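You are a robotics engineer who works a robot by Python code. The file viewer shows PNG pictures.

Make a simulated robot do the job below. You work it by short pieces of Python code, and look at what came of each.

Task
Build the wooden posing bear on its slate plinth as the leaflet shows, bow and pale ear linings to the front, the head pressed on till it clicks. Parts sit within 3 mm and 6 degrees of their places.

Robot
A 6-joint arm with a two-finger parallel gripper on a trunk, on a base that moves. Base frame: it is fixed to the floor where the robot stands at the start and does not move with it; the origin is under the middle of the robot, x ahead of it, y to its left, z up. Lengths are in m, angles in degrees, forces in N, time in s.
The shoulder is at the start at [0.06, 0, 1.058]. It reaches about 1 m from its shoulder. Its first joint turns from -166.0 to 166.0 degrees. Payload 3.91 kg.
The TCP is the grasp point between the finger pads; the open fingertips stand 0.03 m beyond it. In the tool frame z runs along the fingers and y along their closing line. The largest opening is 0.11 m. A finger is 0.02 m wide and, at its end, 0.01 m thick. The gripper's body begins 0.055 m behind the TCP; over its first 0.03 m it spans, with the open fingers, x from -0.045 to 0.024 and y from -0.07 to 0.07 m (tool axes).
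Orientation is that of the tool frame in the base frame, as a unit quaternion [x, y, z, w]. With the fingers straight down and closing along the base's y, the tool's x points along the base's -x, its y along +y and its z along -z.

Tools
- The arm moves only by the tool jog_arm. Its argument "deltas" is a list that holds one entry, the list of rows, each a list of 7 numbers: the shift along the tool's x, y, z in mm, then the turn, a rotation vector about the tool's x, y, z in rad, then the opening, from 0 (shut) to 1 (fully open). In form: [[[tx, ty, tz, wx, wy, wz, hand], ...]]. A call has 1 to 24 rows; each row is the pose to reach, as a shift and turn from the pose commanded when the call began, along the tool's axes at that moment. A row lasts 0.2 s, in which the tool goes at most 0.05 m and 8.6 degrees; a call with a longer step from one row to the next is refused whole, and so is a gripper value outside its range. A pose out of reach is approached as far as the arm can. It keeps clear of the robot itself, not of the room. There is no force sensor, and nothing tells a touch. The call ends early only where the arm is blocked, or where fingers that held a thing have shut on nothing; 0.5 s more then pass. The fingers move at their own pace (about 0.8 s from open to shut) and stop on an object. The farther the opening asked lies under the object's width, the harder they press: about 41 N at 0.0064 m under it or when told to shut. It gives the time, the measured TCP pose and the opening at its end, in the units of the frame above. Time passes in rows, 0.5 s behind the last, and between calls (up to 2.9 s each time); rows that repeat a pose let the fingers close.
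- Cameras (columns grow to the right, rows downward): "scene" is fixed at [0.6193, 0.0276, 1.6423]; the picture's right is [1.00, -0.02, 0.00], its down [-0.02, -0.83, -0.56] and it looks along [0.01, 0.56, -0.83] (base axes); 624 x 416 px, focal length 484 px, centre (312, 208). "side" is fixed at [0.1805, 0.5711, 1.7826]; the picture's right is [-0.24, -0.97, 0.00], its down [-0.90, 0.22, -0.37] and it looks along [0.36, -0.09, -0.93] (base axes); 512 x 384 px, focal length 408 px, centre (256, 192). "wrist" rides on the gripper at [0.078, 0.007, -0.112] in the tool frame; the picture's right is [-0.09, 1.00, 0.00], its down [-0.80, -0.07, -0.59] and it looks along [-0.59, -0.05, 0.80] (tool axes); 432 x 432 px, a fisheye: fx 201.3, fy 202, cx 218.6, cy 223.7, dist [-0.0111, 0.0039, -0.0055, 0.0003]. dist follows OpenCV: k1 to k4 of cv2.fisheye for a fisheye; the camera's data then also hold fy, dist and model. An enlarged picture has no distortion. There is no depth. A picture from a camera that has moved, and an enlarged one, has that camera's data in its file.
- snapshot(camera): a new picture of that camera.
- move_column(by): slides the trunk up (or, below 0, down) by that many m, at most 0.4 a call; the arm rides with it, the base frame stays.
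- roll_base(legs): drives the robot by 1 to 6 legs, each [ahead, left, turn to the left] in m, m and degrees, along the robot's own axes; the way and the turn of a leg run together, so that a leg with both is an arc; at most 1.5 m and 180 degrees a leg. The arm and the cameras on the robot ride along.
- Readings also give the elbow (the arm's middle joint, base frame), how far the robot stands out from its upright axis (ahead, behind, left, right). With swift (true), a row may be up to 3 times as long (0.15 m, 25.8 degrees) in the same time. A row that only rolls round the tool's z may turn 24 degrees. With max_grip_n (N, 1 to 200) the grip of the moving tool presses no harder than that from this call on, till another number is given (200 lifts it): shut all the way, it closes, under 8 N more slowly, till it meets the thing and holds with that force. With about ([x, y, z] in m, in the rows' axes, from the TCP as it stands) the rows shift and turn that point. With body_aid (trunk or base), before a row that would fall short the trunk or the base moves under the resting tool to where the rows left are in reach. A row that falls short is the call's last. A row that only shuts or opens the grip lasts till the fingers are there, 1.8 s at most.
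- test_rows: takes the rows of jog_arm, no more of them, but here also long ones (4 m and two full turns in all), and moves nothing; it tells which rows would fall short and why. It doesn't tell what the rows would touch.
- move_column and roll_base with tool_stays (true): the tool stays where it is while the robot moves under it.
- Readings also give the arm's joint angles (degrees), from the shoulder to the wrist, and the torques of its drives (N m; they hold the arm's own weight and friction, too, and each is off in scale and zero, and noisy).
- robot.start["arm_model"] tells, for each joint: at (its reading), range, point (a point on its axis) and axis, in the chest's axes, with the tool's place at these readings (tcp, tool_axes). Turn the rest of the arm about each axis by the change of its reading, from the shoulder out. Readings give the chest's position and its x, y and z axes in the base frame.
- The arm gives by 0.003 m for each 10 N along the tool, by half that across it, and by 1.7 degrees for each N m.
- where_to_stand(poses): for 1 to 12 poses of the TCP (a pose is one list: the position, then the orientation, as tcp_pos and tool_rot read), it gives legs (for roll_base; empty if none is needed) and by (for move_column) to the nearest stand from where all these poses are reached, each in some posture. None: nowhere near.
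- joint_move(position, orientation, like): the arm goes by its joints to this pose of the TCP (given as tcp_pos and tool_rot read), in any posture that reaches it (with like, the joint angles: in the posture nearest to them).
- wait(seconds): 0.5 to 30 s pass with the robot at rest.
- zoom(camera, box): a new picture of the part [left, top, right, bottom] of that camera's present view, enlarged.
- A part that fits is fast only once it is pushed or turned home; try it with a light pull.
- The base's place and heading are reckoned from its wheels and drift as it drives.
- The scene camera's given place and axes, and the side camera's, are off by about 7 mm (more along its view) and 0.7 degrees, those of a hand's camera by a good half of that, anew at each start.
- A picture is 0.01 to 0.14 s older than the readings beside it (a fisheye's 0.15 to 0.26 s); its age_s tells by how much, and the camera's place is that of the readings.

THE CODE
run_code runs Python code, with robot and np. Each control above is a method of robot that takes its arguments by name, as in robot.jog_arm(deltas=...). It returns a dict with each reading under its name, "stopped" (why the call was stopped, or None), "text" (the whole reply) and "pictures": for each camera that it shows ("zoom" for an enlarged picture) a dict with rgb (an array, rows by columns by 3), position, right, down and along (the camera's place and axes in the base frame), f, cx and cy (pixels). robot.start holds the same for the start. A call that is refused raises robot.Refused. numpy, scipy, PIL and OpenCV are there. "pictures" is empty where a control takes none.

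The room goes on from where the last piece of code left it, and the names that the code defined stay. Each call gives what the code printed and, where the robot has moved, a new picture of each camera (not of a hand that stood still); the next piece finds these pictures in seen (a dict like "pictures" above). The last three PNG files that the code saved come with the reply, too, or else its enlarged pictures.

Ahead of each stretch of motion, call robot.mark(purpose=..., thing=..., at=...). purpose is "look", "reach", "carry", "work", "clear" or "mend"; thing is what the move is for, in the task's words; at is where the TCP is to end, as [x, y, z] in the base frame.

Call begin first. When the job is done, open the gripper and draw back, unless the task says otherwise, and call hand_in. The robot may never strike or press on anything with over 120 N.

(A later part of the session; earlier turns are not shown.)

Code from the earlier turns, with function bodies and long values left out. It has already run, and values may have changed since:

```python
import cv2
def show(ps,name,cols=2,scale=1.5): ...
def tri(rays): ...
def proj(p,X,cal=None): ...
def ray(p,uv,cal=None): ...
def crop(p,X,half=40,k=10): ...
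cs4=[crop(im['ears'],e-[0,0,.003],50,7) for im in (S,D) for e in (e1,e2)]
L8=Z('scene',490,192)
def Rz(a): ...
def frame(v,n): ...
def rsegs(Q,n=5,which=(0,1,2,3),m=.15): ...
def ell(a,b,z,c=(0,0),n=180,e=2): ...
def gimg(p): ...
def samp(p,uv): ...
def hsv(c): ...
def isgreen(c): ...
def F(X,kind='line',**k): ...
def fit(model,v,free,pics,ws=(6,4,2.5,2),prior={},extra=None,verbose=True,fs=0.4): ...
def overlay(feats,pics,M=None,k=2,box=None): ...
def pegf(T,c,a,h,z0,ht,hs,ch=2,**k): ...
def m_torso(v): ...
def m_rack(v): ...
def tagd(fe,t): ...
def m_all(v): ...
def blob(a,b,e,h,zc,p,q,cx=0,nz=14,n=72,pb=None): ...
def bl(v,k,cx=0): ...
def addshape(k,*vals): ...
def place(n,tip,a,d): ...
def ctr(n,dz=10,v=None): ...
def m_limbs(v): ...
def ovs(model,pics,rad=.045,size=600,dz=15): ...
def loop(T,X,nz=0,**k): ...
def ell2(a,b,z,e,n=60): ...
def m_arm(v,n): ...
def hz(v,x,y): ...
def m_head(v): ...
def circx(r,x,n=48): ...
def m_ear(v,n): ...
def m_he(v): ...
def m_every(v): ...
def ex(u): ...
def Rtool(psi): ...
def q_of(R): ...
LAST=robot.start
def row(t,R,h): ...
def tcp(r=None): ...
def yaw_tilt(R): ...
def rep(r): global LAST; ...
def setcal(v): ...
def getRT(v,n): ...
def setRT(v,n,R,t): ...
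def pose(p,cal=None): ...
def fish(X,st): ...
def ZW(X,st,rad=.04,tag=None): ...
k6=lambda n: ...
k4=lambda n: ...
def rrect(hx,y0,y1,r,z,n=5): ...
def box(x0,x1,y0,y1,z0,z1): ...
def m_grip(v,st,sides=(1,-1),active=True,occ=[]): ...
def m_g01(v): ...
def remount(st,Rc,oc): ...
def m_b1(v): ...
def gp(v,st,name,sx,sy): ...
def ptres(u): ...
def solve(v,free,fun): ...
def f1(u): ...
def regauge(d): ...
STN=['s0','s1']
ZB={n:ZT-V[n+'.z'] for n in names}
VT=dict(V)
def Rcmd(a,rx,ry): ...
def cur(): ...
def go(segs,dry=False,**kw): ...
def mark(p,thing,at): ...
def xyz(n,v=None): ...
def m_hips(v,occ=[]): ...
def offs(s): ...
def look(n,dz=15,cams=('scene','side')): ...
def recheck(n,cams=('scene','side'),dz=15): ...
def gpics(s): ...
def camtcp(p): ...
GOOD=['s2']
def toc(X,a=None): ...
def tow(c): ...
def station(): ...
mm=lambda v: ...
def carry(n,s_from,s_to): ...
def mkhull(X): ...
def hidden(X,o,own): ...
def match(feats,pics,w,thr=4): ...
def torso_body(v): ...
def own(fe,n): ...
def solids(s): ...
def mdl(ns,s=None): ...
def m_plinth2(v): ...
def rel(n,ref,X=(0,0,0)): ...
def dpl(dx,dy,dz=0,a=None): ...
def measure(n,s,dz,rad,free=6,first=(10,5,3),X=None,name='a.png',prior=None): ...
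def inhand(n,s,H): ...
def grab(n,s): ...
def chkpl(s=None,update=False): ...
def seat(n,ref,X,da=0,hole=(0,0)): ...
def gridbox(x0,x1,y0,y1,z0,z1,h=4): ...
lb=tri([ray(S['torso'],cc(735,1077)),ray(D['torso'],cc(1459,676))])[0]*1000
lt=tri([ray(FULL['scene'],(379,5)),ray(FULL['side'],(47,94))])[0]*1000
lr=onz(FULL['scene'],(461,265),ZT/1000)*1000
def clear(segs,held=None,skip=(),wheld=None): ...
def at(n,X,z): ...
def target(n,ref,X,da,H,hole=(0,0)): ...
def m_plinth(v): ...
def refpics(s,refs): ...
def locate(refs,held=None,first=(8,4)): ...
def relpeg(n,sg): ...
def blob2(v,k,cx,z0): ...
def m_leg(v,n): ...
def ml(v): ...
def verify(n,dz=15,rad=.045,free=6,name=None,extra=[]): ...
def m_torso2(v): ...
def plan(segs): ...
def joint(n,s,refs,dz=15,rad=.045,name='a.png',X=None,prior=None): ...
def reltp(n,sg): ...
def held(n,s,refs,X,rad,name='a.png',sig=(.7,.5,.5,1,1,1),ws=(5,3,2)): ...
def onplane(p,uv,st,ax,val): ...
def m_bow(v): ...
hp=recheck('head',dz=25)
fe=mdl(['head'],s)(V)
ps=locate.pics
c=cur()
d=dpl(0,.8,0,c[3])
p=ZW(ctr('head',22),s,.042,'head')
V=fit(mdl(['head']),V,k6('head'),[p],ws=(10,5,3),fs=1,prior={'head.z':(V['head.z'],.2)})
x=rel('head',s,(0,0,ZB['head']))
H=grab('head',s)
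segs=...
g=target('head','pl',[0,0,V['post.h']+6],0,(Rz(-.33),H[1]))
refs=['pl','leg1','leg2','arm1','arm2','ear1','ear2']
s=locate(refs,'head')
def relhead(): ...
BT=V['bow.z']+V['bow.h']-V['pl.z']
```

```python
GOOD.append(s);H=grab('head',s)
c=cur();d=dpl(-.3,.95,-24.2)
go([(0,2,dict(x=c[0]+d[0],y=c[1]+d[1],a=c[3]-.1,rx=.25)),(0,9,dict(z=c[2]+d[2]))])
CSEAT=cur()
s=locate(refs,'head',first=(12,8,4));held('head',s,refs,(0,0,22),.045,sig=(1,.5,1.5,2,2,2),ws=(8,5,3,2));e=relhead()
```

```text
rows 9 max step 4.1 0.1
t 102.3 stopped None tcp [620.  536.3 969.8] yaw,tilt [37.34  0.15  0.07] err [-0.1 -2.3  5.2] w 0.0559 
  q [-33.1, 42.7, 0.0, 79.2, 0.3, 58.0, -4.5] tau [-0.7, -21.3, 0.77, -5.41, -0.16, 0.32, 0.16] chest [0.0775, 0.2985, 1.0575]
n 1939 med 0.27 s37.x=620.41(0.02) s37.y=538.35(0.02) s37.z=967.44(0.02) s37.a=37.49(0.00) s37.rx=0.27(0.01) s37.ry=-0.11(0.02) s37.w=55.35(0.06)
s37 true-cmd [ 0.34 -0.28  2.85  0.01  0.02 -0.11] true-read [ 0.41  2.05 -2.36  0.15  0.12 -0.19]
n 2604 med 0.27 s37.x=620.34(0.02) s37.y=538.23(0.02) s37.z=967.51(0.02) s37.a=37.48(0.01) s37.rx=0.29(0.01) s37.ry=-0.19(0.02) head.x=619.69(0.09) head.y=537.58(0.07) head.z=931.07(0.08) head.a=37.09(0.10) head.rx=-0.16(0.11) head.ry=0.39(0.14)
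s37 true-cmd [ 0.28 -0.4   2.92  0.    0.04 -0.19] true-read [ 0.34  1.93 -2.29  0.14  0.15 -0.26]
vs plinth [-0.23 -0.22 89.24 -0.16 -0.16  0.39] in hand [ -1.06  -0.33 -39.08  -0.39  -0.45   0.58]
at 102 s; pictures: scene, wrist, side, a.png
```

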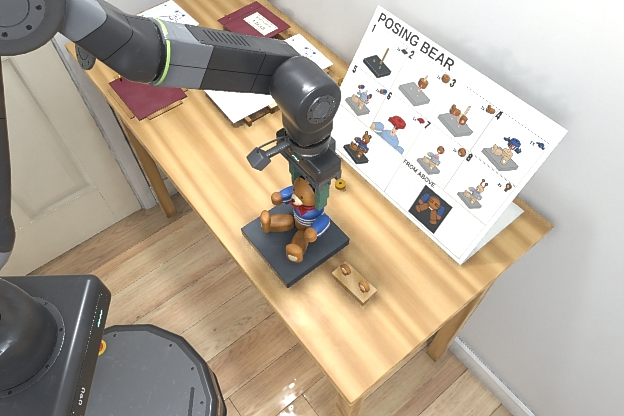

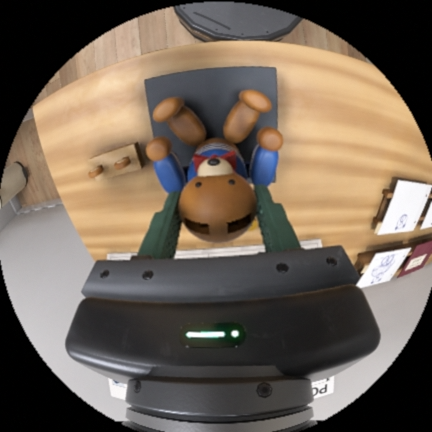

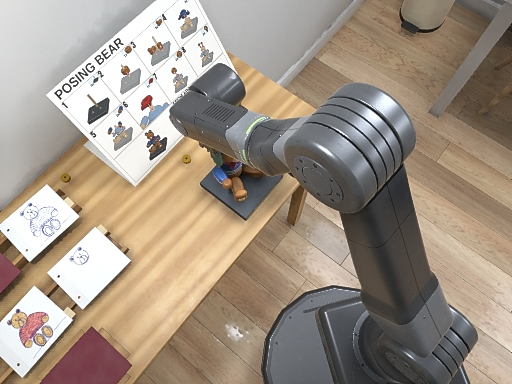

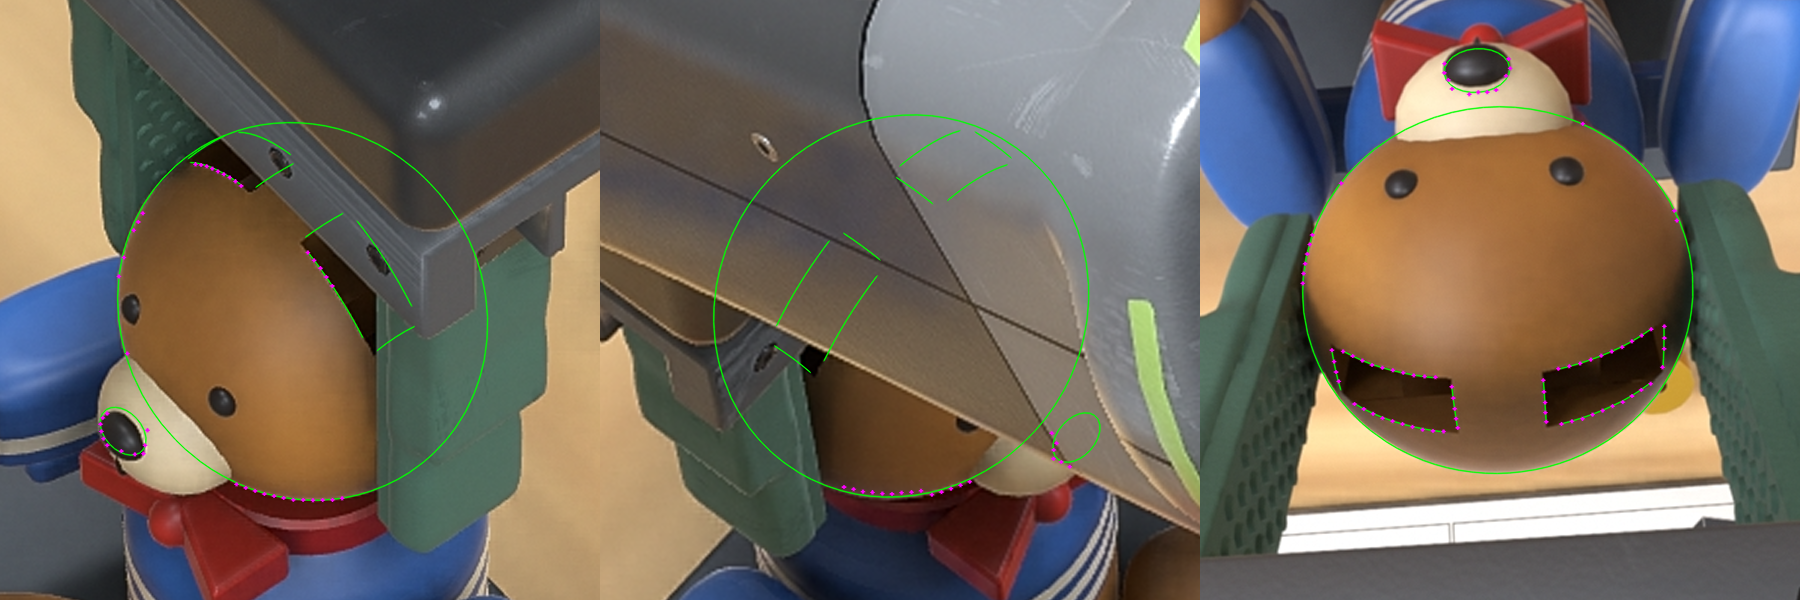

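```python
c=cur();mark('work','head, pressed on till it clicks',c)
go([(0,5,dict(z=c[2]-6))])
def locate2(refs,n):
    # start from the reading, as the arm gives under load
    t,R=tcp();s=station();V[s+'.z']=t[2]*1000-2.6;inhand(n,s,H);setcal(V)
    solids(s);W=refpics(s,refs);GP=gpics(s)
    V.update(fit(mdl(refs,s),V,k6(s)[:3],W+GP,ws=(10,6,3),fs=1.5,verbose=False))
    V.update(fit(mdl(refs,s),V,k6(s),W+GP,ws=(4,3,2)));setcal(V);offs(s);inhand(n,s,H);locate.pics=W+GP;return s
s=locate2(refs,'head');held('head',s,refs,(0,0,22),.045,sig=(1,.5,2,2,2,2),ws=(8,5,3,2));e=relhead();chkpl()
```

```text
rows 5 max step 1.9 0.0
t 103.4 stopped None tcp [618.8 536.7 964.9] yaw,tilt [37.34  0.22 -0.07] err [-1.3 -1.9  6.3] w 0.0559 
  q [-33.1, 43.1, 0.0, 79.4, 0.3, 57.4, -4.5] tau [-0.96, -18.05, 1.02, -3.88, 0.08, 0.1, 0.22] chest [0.0776, 0.2981, 1.0577]
n 1952 med 0.29 s38.x=620.39(0.02) s38.y=538.36(0.02) s38.z=962.27(0.02) s38.a=37.50(0.00) s38.rx=0.25(0.01) s38.ry=-0.12(0.02)
s38 true-cmd [ 0.33 -0.26  3.68  0.02 -0.   -0.12] true-read [ 1.59  1.66 -2.63  0.16  0.03 -0.05]
n 2583 med 0.29 s38.x=620.38(0.02) s38.y=538.33(0.02) s38.z=962.32(0.02) s38.a=37.50(0.01) s38.rx=0.25(0.01) s38.ry=-0.14(0.02) head.x=619.77(0.08) head.y=537.76(0.07) head.z=925.88(0.09) head.a=37.17(0.10) head.rx=-0.12(0.11) head.ry=0.34(0.14)
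s38 true-cmd [ 0.31 -0.29  3.74  0.02  0.   -0.14] true-read [ 1.58  1.63 -2.58  0.15  0.04 -0.07]
vs plinth [-0.05 -0.11 84.06 -0.08 -0.12  0.34] in hand [ -0.94  -0.26 -39.08  -0.32  -0.37   0.48]
plinth moved [ 0.04 -0.07  0.   -0.04] n 70
at 103 s; pictures: scene, wrist, side, a.png
```

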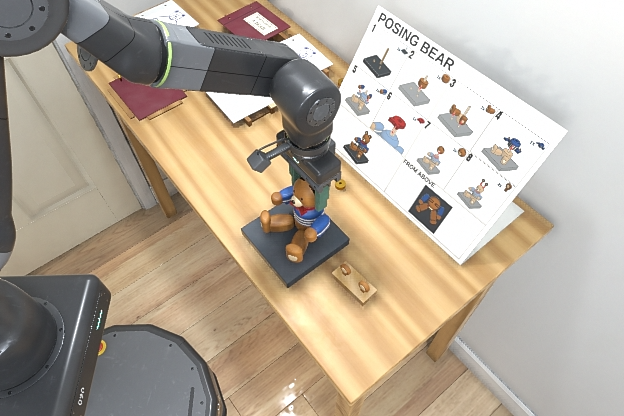

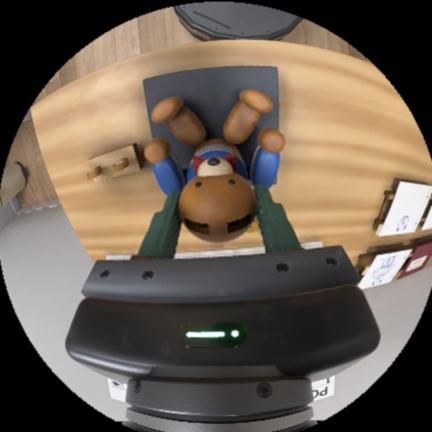

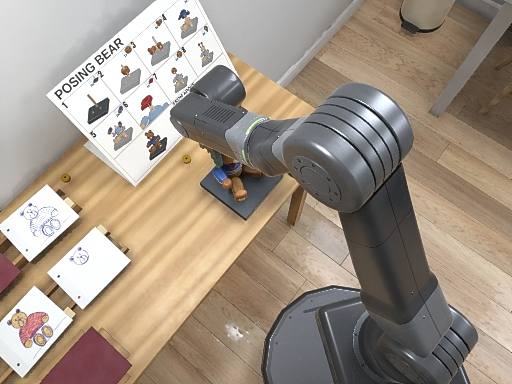

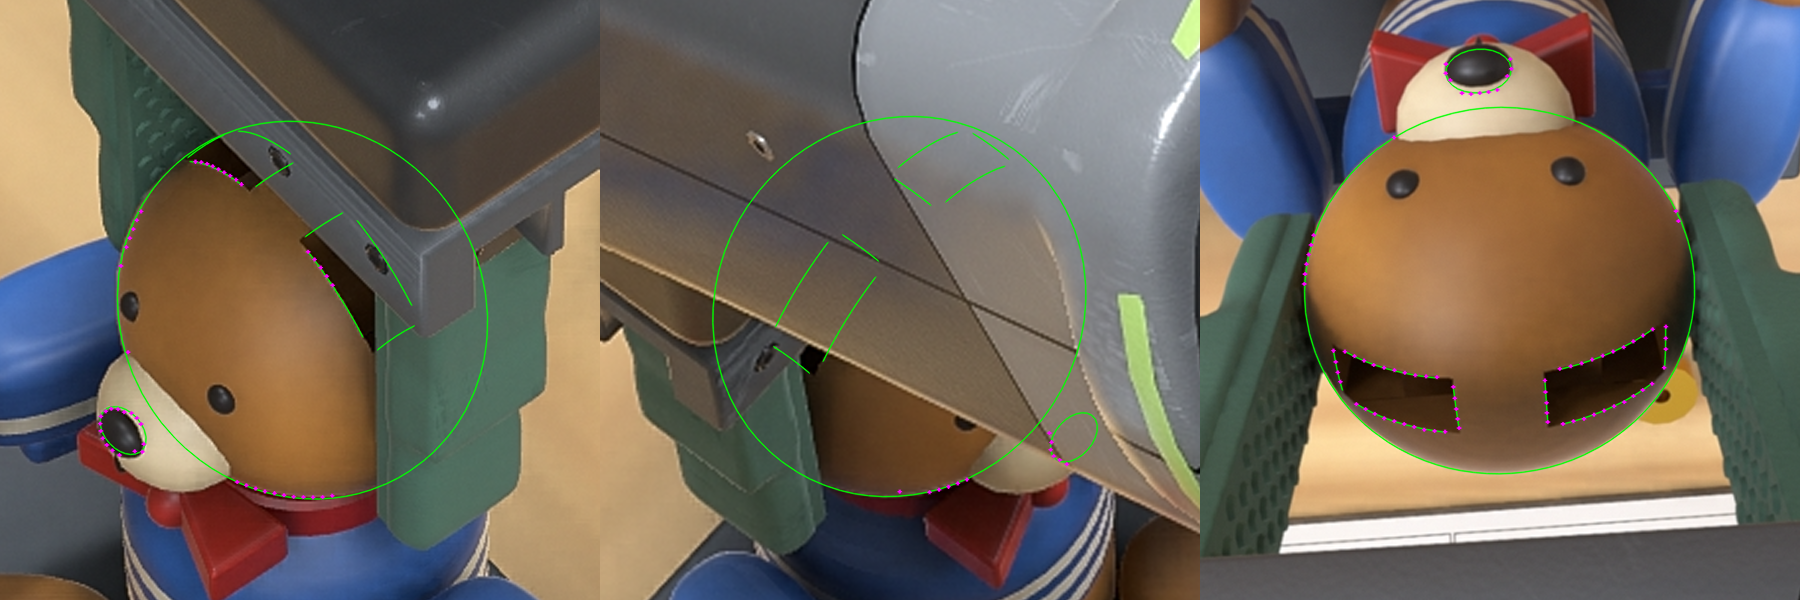

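```python
H=grab('head',s);c=cur()
go([(0,3,dict(z=c[2]-3))])
s=locate2(refs,'head');held('head',s,refs,(0,0,22),.045,name=None,ws=(4,3,2));e=relhead();zh=V[s+'.z']
go([(0,6,dict(z=zh+2.5+2.3))])
s=locate2(refs,'head');held('head',s,refs,(0,0,22),.045,ws=(4,3,2));e=relhead();chkpl()
```

```text
rows 3 max step 1.5 0.0
t 104.1 stopped None tcp [618.8 536.7 964.9] yaw,tilt [37.45  0.22 -0.07] err [-1.3 -1.9  9.3] w 0.0559 
  q [-33.1, 43.1, 0.0, 79.4, 0.3, 57.3, -4.5] tau [-1.15, -12.93, 0.93, -1.92, 0.32, -0.09, 0.17] chest [0.0772, 0.2979, 1.0577]
n 1937 med 0.28 s39.x=620.39(0.02) s39.y=538.34(0.02) s39.z=962.22(0.02) s39.a=37.51(0.00) s39.rx=0.23(0.01) s39.ry=-0.21(0.02)
s39 true-cmd [ 0.32 -0.29  6.63  0.03 -0.02 -0.21] true-read [ 1.59  1.64 -2.68  0.06  0.01 -0.14]
n 2587 med 0.28 s39.x=620.35(0.02) s39.y=538.30(0.02) s39.z=962.27(0.02) s39.a=37.51(0.01) s39.rx=0.23(0.01) s39.ry=-0.24(0.02) head.x=619.98(0.07) head.y=537.76(0.07) head.z=925.76(0.07) head.a=37.05(0.09) head.rx=-0.28(0.11) head.ry=0.14(0.13)
s39 true-cmd [ 0.29 -0.33  6.69  0.03 -0.02 -0.24] true-read [ 1.55  1.6  -2.63  0.06  0.02 -0.17]
vs plinth [ 0.12 -0.25 83.93 -0.2  -0.28  0.14] in hand [ -0.79  -0.38 -39.16  -0.45  -0.52   0.38]
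rows 6 max step 2.9 0.0
t 105.4 stopped None tcp [618.9 536.8 965. ] yaw,tilt [37.45  0.25  0.03] err [-1.2 -1.8 -2.1] w 0.0559 
  q [-33.2, 42.9, 0.0, 79.5, 0.3, 57.6, -4.4] tau [-1.39, -31.01, 1.15, -9.66, -0.73, 0.59, 0.28] chest [0.0773, 0.2985, 1.0582]
n 1929 med 0.29 s40.x=620.46(0.02) s40.y=538.36(0.02) s40.z=962.23(0.02) s40.a=37.50(0.00) s40.rx=0.30(0.01) s40.ry=-0.01(0.02)
s40 true-cmd [ 0.39 -0.27 -4.85  0.02  0.05 -0.01] true-read [ 1.56  1.56 -2.77  0.05  0.04 -0.05]
n 2585 med 0.29 s40.x=620.43(0.02) s40.y=538.30(0.02) s40.z=962.29(0.02) s40.a=37.49(0.01) s40.rx=0.31(0.01) s40.ry=-0.05(0.02) head.x=619.88(0.08) head.y=537.70(0.07) head.z=925.74(0.08) head.a=37.09(0.10) head.rx=-0.19(0.11) head.ry=0.45(0.14)
s40 true-cmd [ 0.36 -0.32 -4.78  0.01  0.06 -0.05] true-read [ 1.53  1.5  -2.71  0.04  0.05 -0.09]
vs plinth [-0.01 -0.23 83.91 -0.16 -0.19  0.45] in hand [ -0.86  -0.36 -39.2   -0.4   -0.5    0.5 ]
plinth moved [ 0.04 -0.07  0.   -0.04] n 70
at 105 s; pictures: scene, wrist, side, a.png
```

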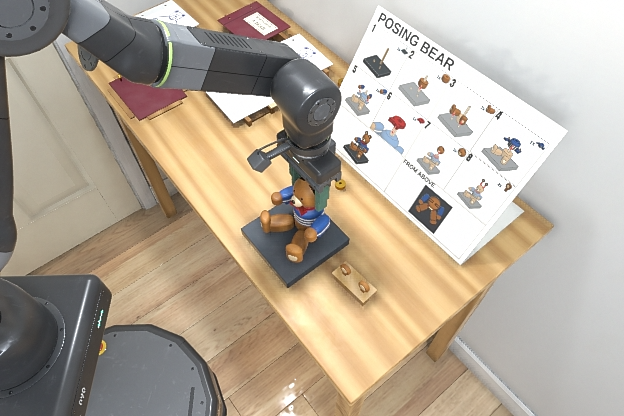

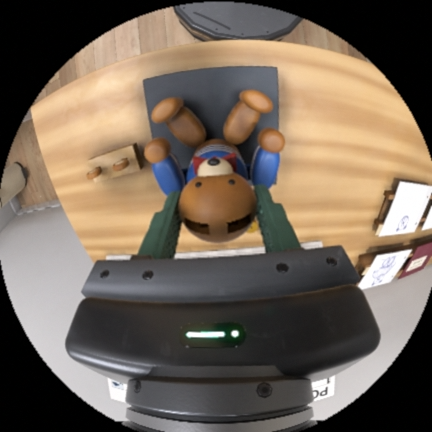

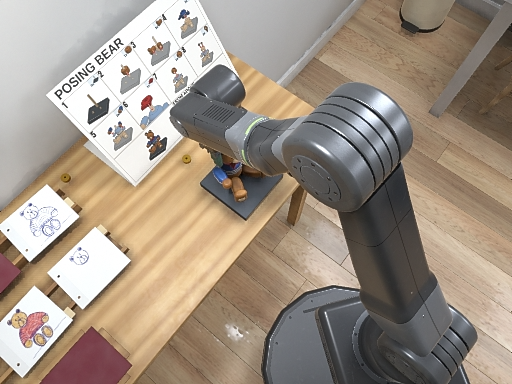

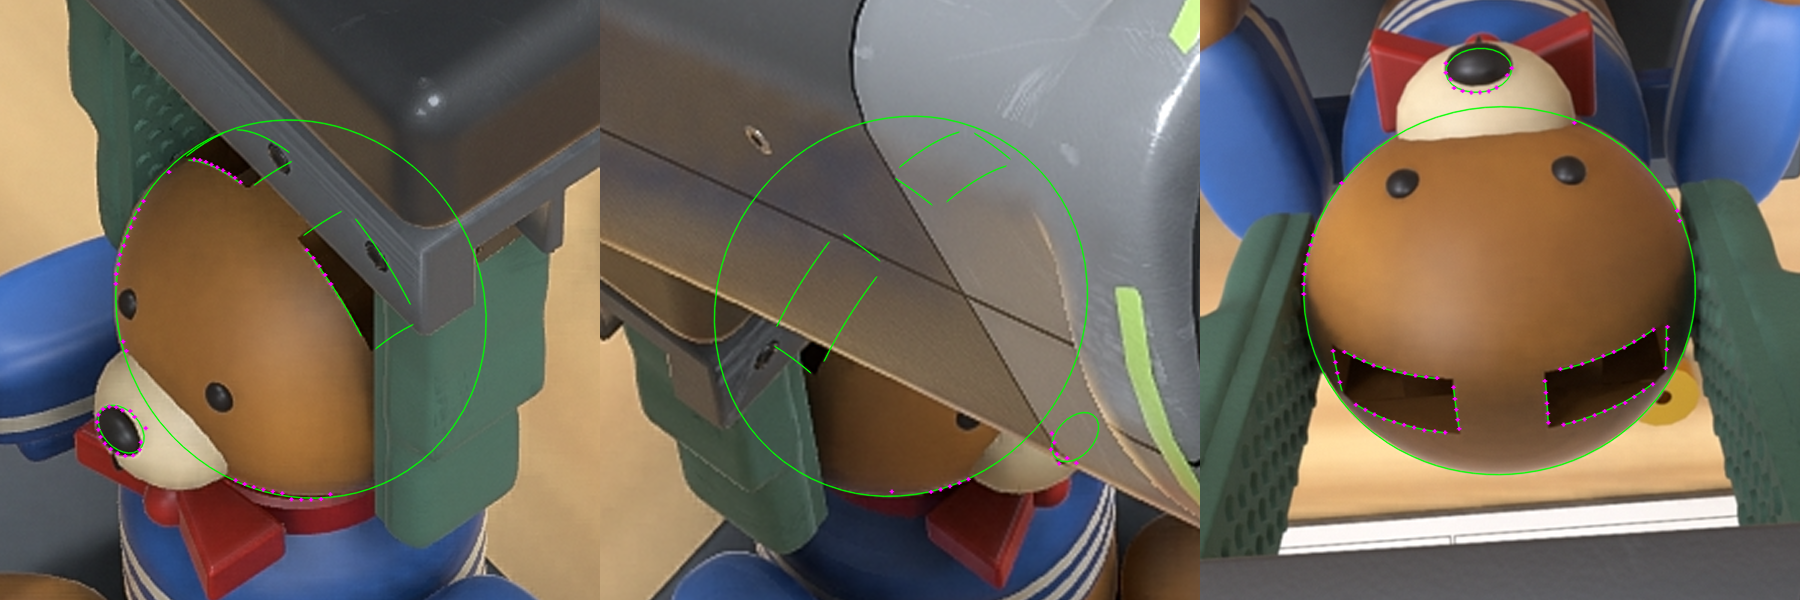

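```python
c=cur();mark('clear','head',c)
go([(0,1,dict(z=c[2]-2.2)),(1,2,dict(w=72))])
def onpl(p,uv,n,ax,val,v=None):
    o,d=ray(p,uv);R,t=getRT(VT if v is None else v,n);o=R.T@(o*1000-t);d=R.T@d;return (o+d*(val-o[ax])/d[ax]).round(2)
hcT=frame(VT,'head')
cr=[crop(p,hcT([0,sg*14,38]),34,13) for p in hp for sg in(1,-1)]
show(cr,'a.png',2,1)
for uv in((195,470),(341,608)): print('rack socket',onpl(cs4[0],uv,'ear1',2,VT['rack.z']-VT['ear1.z']))
for uv in((372,528),(450,424)): print('rack socket',onpl(cs4[2],uv,'ear1',2,VT['rack.z']-VT['ear1.z']))
# rectified leaflet icon
e1_=(lr-lb)/np.linalg.norm(lr-lb);e2_=(lt-lb)-e1_*((lt-lb)@e1_);e2_/=np.linalg.norm(e2_);nn=np.cross(e1_,e2_)
def rectify(p,uv,half,size=900):
    o,d=ray(p,uv);o=o*1000;X0=o+d*((lb-o)@nn)/(d@nn)
    a=np.linspace(-half,half,size);X=X0+a[None,:,None]*e1_-a[:,None,None]*e2_
    q=proj(p,X/1000)-.5
    return cv2.remap(p['rgb'],q[...,0].astype(np.float32),q[...,1].astype(np.float32),cv2.INTER_CUBIC)
show([rectify(L8,(424,182),17),rectify(L8,(275,175),30)],'b.png',2,1)
```

```text
rows 2 max step 2.2 0.0
t 106.1 stopped None tcp [617.  536.6 965.3] yaw,tilt [37.45  0.15  0.07] err [-3.1 -2.   0.4] w 0.072 
  q [-33.2, 42.9, 0.0, 79.6, 0.3, 57.6, -4.4] tau [0.28, -27.21, 0.86, -9.62, -0.71, -0.06, 0.1] chest [0.0771, 0.2994, 1.0588]
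rack socket [ -4.41   4.65 -14.95]
rack socket [ -4.47  -4.5  -14.95]
rack socket [ -4.56   4.42 -14.95]
rack socket [ -4.49  -4.5  -14.95]
at 106 s; pictures: scene, wrist, side, a.png, b.png
```

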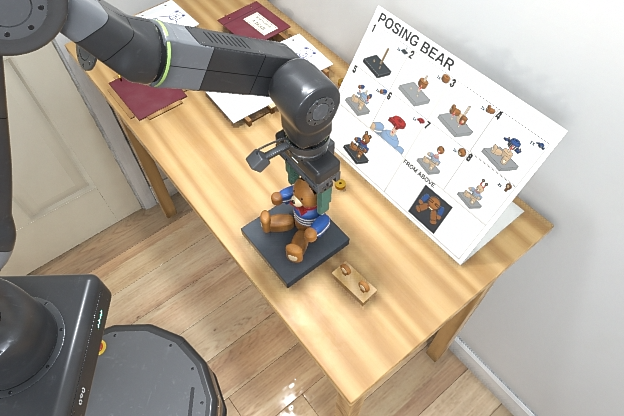

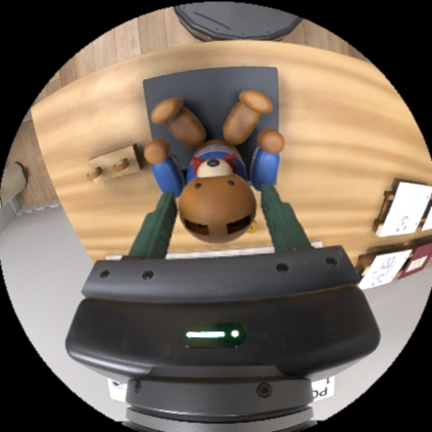

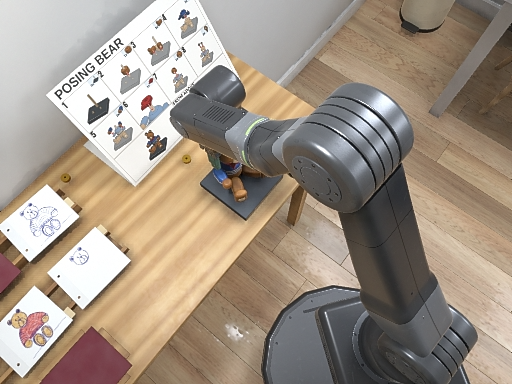

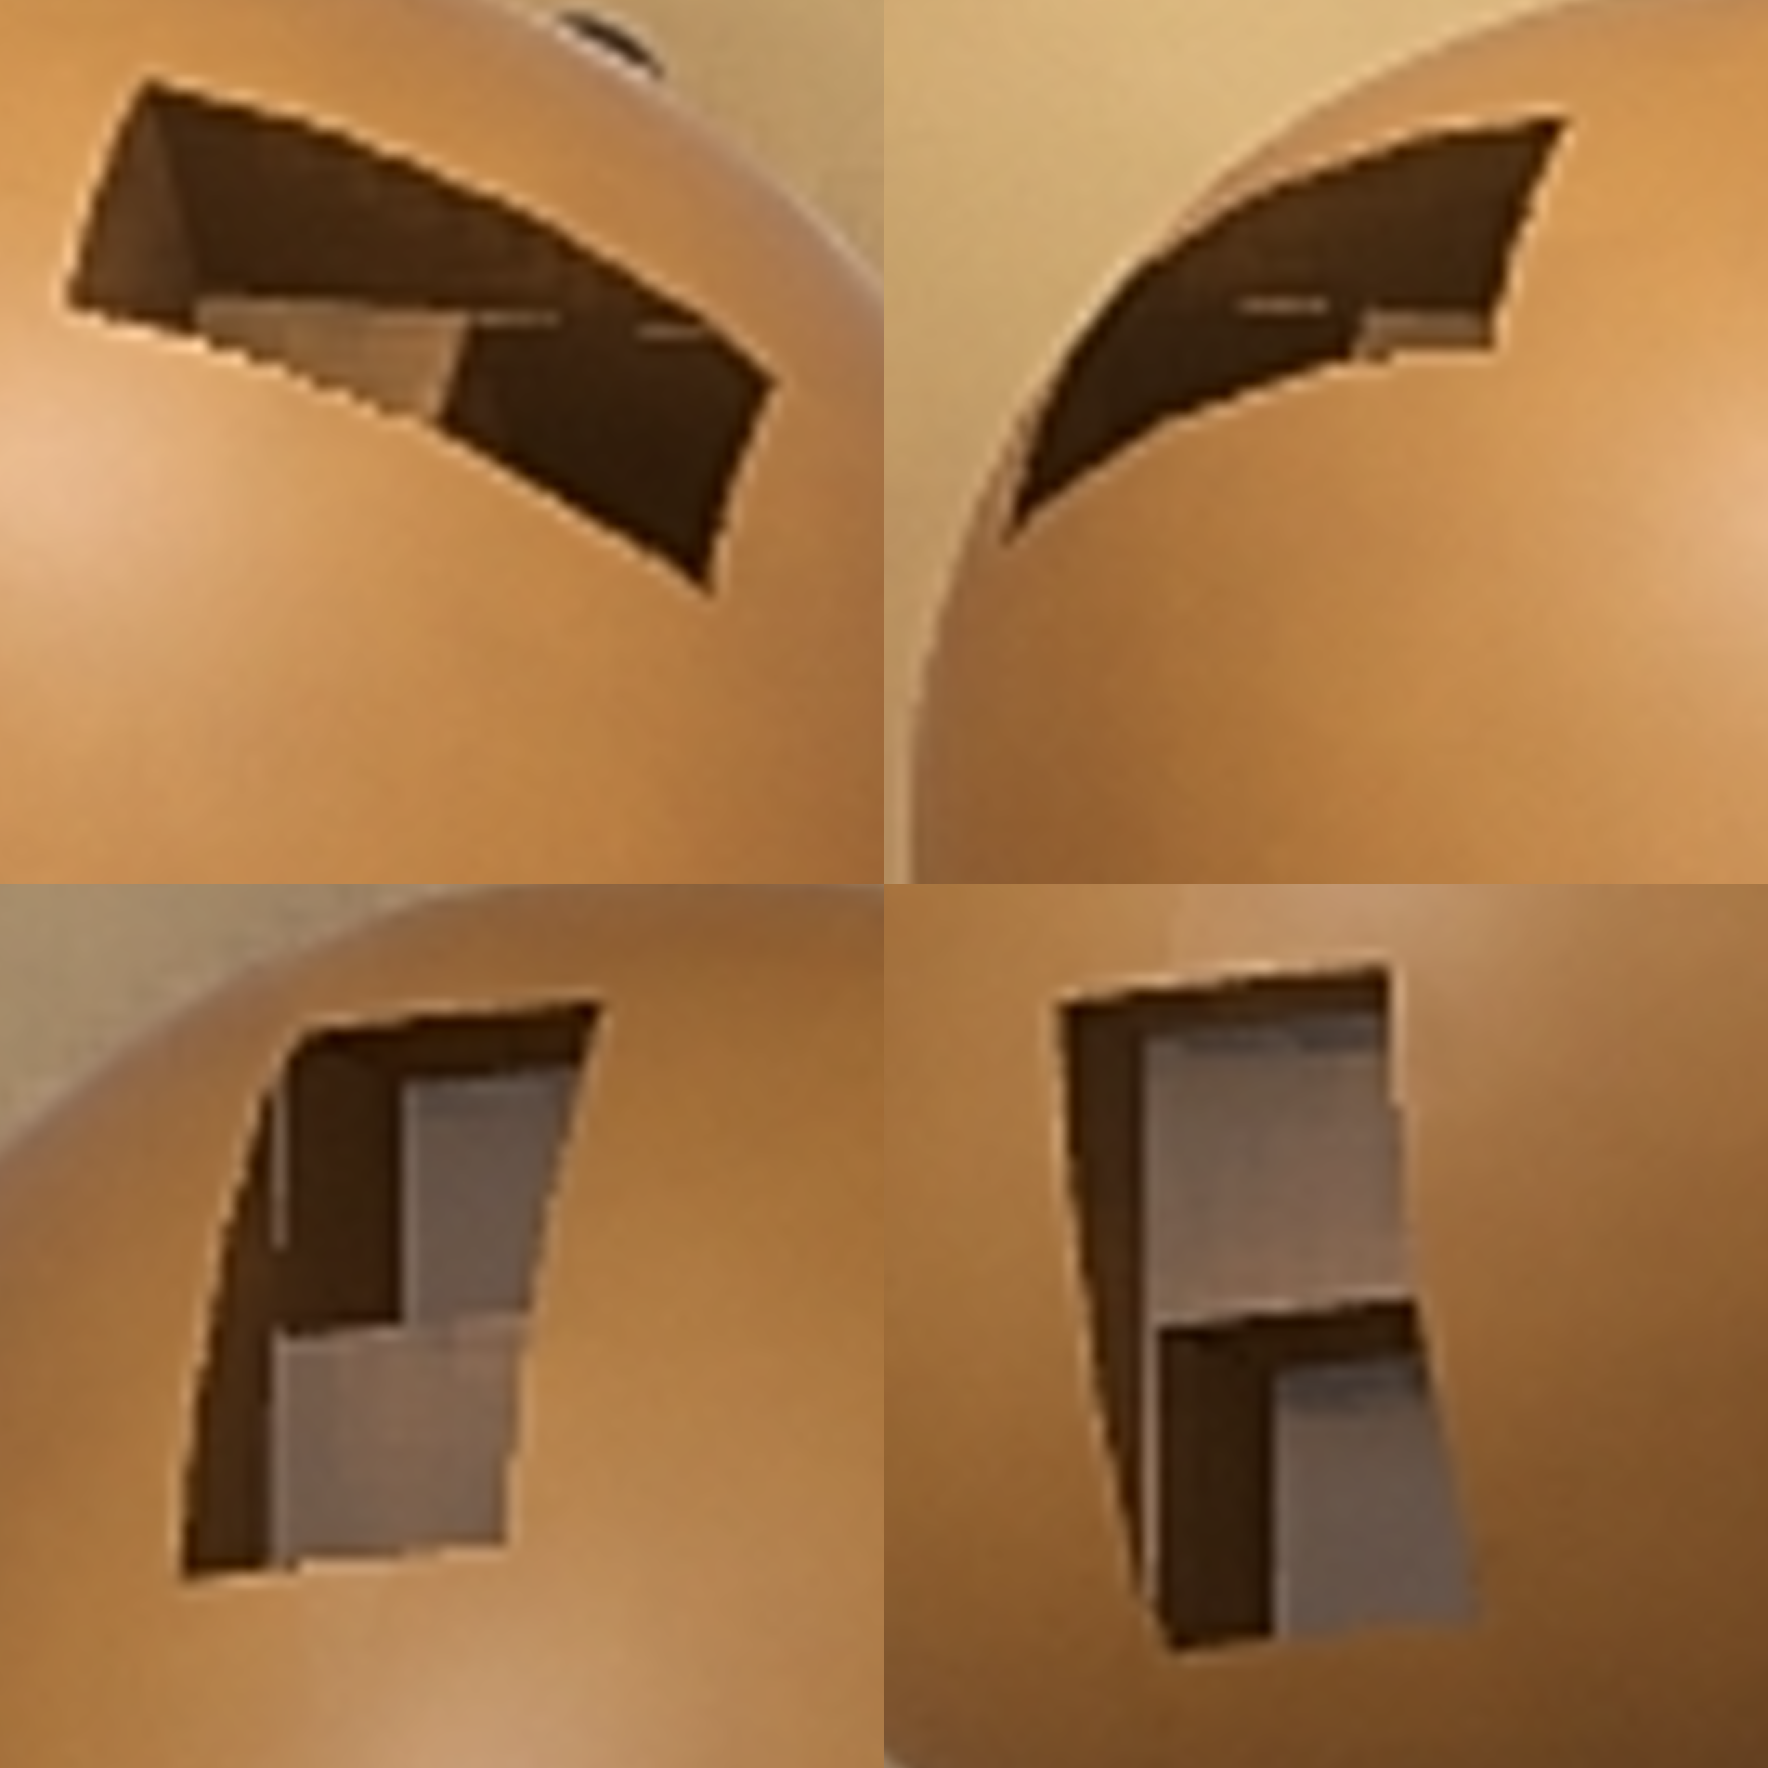

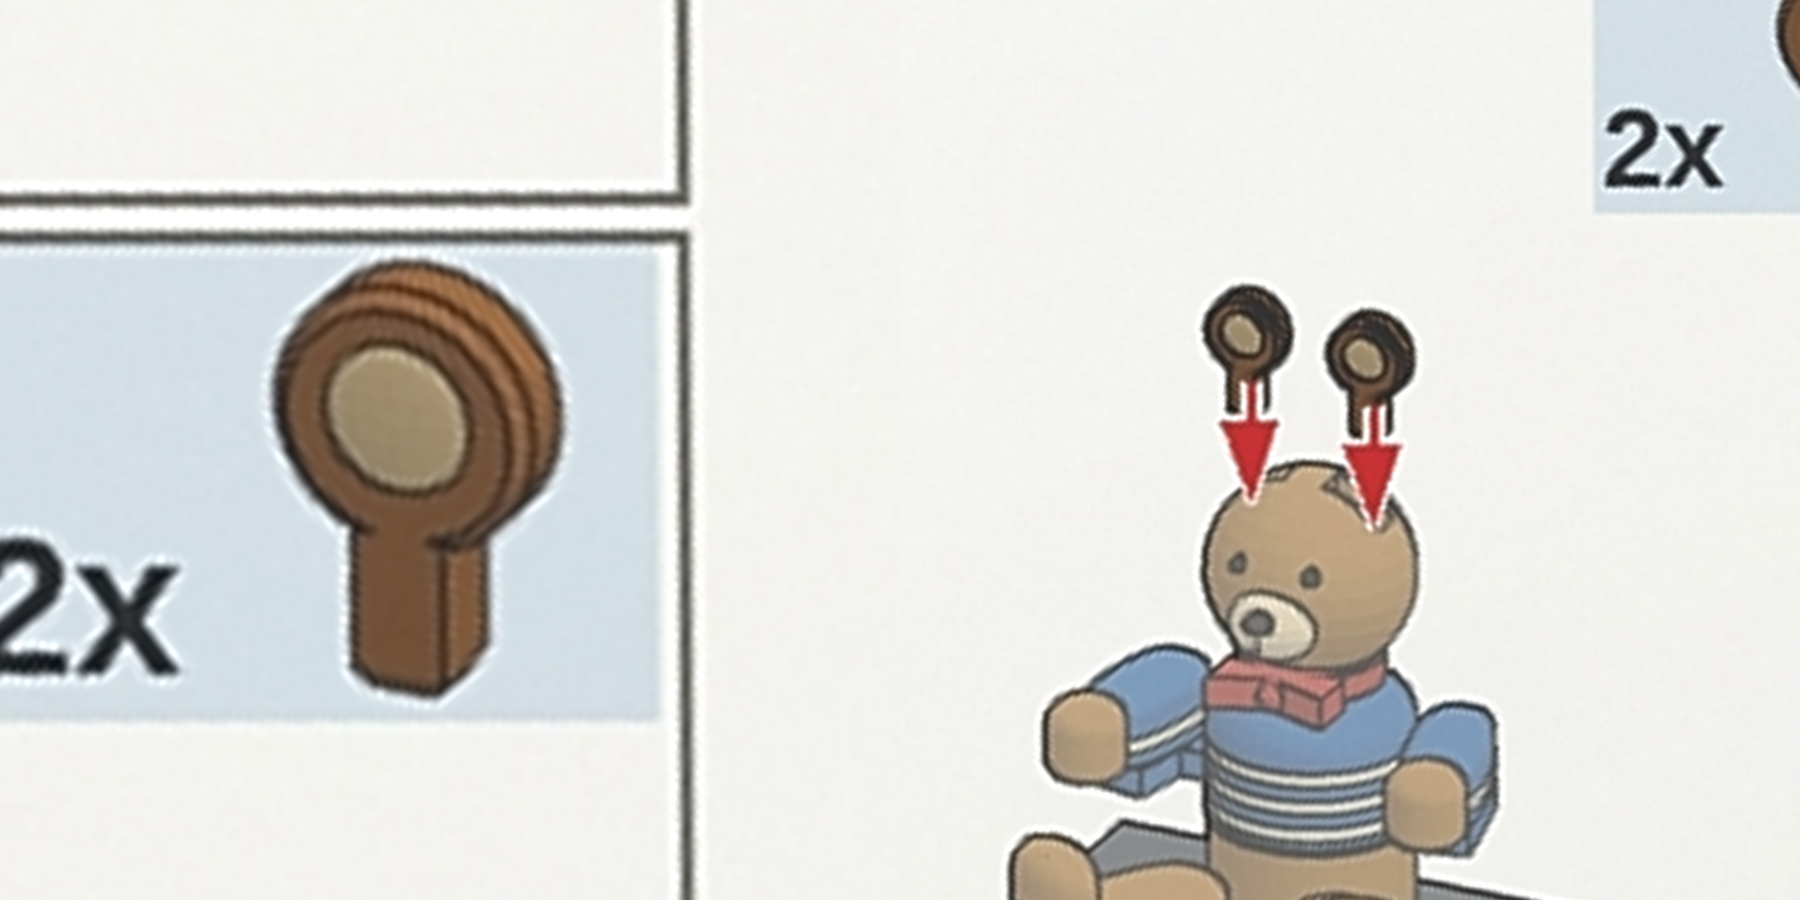

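```python
def c8(x,y): return (x%884,y%884)
Rh,th_=getRT(VT,'head')
for a,b,u,v in((0,2,(470,315),(275,1342)),(1,3,(1365,312),(1148,1327)),(0,2,(197,294),(272,1572))):
    x,e=tri([ray(cr[a],c8(*u)),ray(cr[b],c8(*v))]);print('shelf corner',(Rh.T@(x*1000-th_)).round(2),round(e[0]*2000,2))
print('floor',onpl(cr[2],c8(403,1082),'head',0,-4.55),onpl(cr[3],c8(1275,1373),'head',0,-4.55))
print('outer rim',onpl(cr[2],c8(301,1032),'head',0,-4.55),onpl(cr[3],c8(1168,1655),'head',0,-4.55),onpl(cr[0],c8(780,381),'head',0,-4.55))
s=locate(refs);ph=[ZW(ctr('head',22),s,.042,'head')];u=verify('head',22,extra=ph)
for k in k6('head'): V[k]=u[k]
e=relhead();GOOD.append(s)
recheck('ear1',('scene',),0);recheck('ear2',('scene',),0)
g=at('ear1',(0,0,0),V['ear1.z']-3+30);c=cur();print(g)
segs=[(0,4,dict(z=c[2]+58)),(3,12,dict(x=g[0],y=g[1])),(3,17,dict(a=V['ear1.a']+90,trap=2)),(6,11,dict(w=22)),(10,19,dict(z=g[2]+4)),(16,21,dict(z=g[2]))]
clear(segs)
```

```text
shelf corner [-4.64 13.82 38.59] 0.02
shelf corner [ -4.67 -13.78  38.6 ] 0.08
shelf corner [-3.79  6.66 40.08] 1.13
floor [-4.55 22.91 26.87] [ -4.55 -13.79  27.11]
outer rim [-4.55 22.89 36.67] [ -4.55 -22.64  36.96] [-4.55 22.76 36.92]
n 1939 med 0.28 s41.x=619.64(0.02) s41.y=538.32(0.02) s41.z=962.21(0.02) s41.a=37.49(0.00) s41.rx=0.20(0.01) s41.ry=0.00(0.02) s41.w=72.72(0.07)
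s41 true-cmd [-0.42 -0.31 -2.67  0.   -0.05  0.  ] true-read [ 2.64  1.72 -3.09  0.04  0.06 -0.07]
head vs seat [-0.04  0.16  0.23  0.02 -0.03 -0.19] n 151
vs plinth [ 0.06 -0.08 84.14 -0.13 -0.22  0.26] in hand [ -0.14  -0.63 -38.88  -0.37  -0.42   0.26]
ear1 n 91 [0.   0.03 0.   0.09]
ear2 n 90 [0.02 0.01 0.   0.04]
[683.333  433.6841 875.8351]
clearances {('hand', 'head'): (7.8, 1.25), ('hand', 'ear1'): (8.5, 21.0), ('hand', 'rack'): (11.9, 21.0)}
at 106 s; pictures: 702_zoom.png, 703_zoom.png, 704_zoom.png
```

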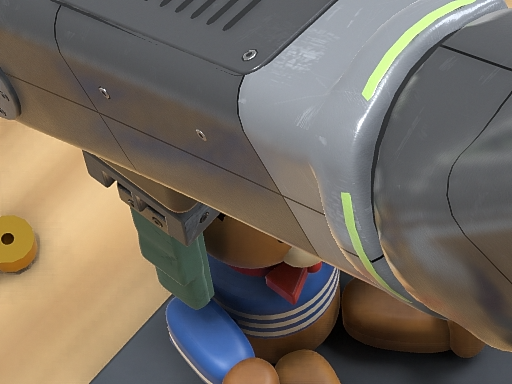

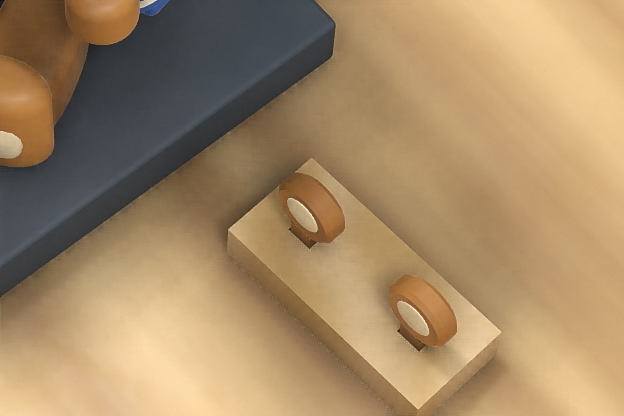

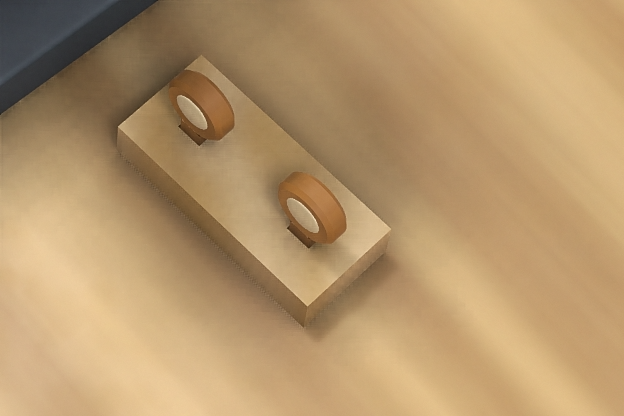

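```python
g=at('ear1',(0,0,0),V['ear1.z']-.8+30)
mark('reach','first ear',g)
go([(0,4,dict(z=c[2]+58)),(3,12,dict(x=g[0],y=g[1])),(3,17,dict(a=V['ear1.a']+90,rx=-.15,trap=2)),(6,11,dict(w=20)),(10,19,dict(z=g[2]+4)),(16,21,dict(z=g[2]))])
s=locate(['ear1','ear2','rack'],first=(12,6,3))
print('ear in hand',rel('ear1',s))
chkpl();u=verify('head',22,name='a.png')
fe=mdl(['ear1','ear2','rack'],s)(V);ps=locate.pics
show(overlay(fe,ps,match(fe,ps,2),1),'b.png',3,1)
```

```text
rows 21 max step 24.5 7.8
t 110.5 stopped None tcp [681.3 430.6 878.4] yaw,tilt [131.59   0.21   0.09] err [-2.  -3.1  0.4] w 0.0201 
  q [-20.5, 53.2, 0.0, 77.1, -0.2, 49.8, -111.1] tau [0.02, -29.75, 0.57, -8.0, -0.72, -0.28, 0.2] chest [0.0781, 0.2975, 1.0584]
n 675 med 0.16 s42.x=684.05(0.02) s42.y=432.12(0.02) s42.z=875.11(0.04) s42.a=131.77(0.02) s42.rx=0.25(0.05) s42.ry=0.00(0.05) s42.w=19.89(0.03)
s42 true-cmd [ 0.72 -1.56 -2.91  0.11  0.4   0.  ] true-read [ 2.75  1.52 -3.29  0.19  0.04 -0.09]
ear in hand [  0.34  -0.21 -29.03 -90.11   0.    -0.25]
plinth moved [0.05 0.   0.   0.  ] n 82
head vs seat [-0.02 -0.51 -0.78 -0.07  0.13  0.88] n 156
at 111 s; pictures: scene, wrist, side, a.png, b.png
```

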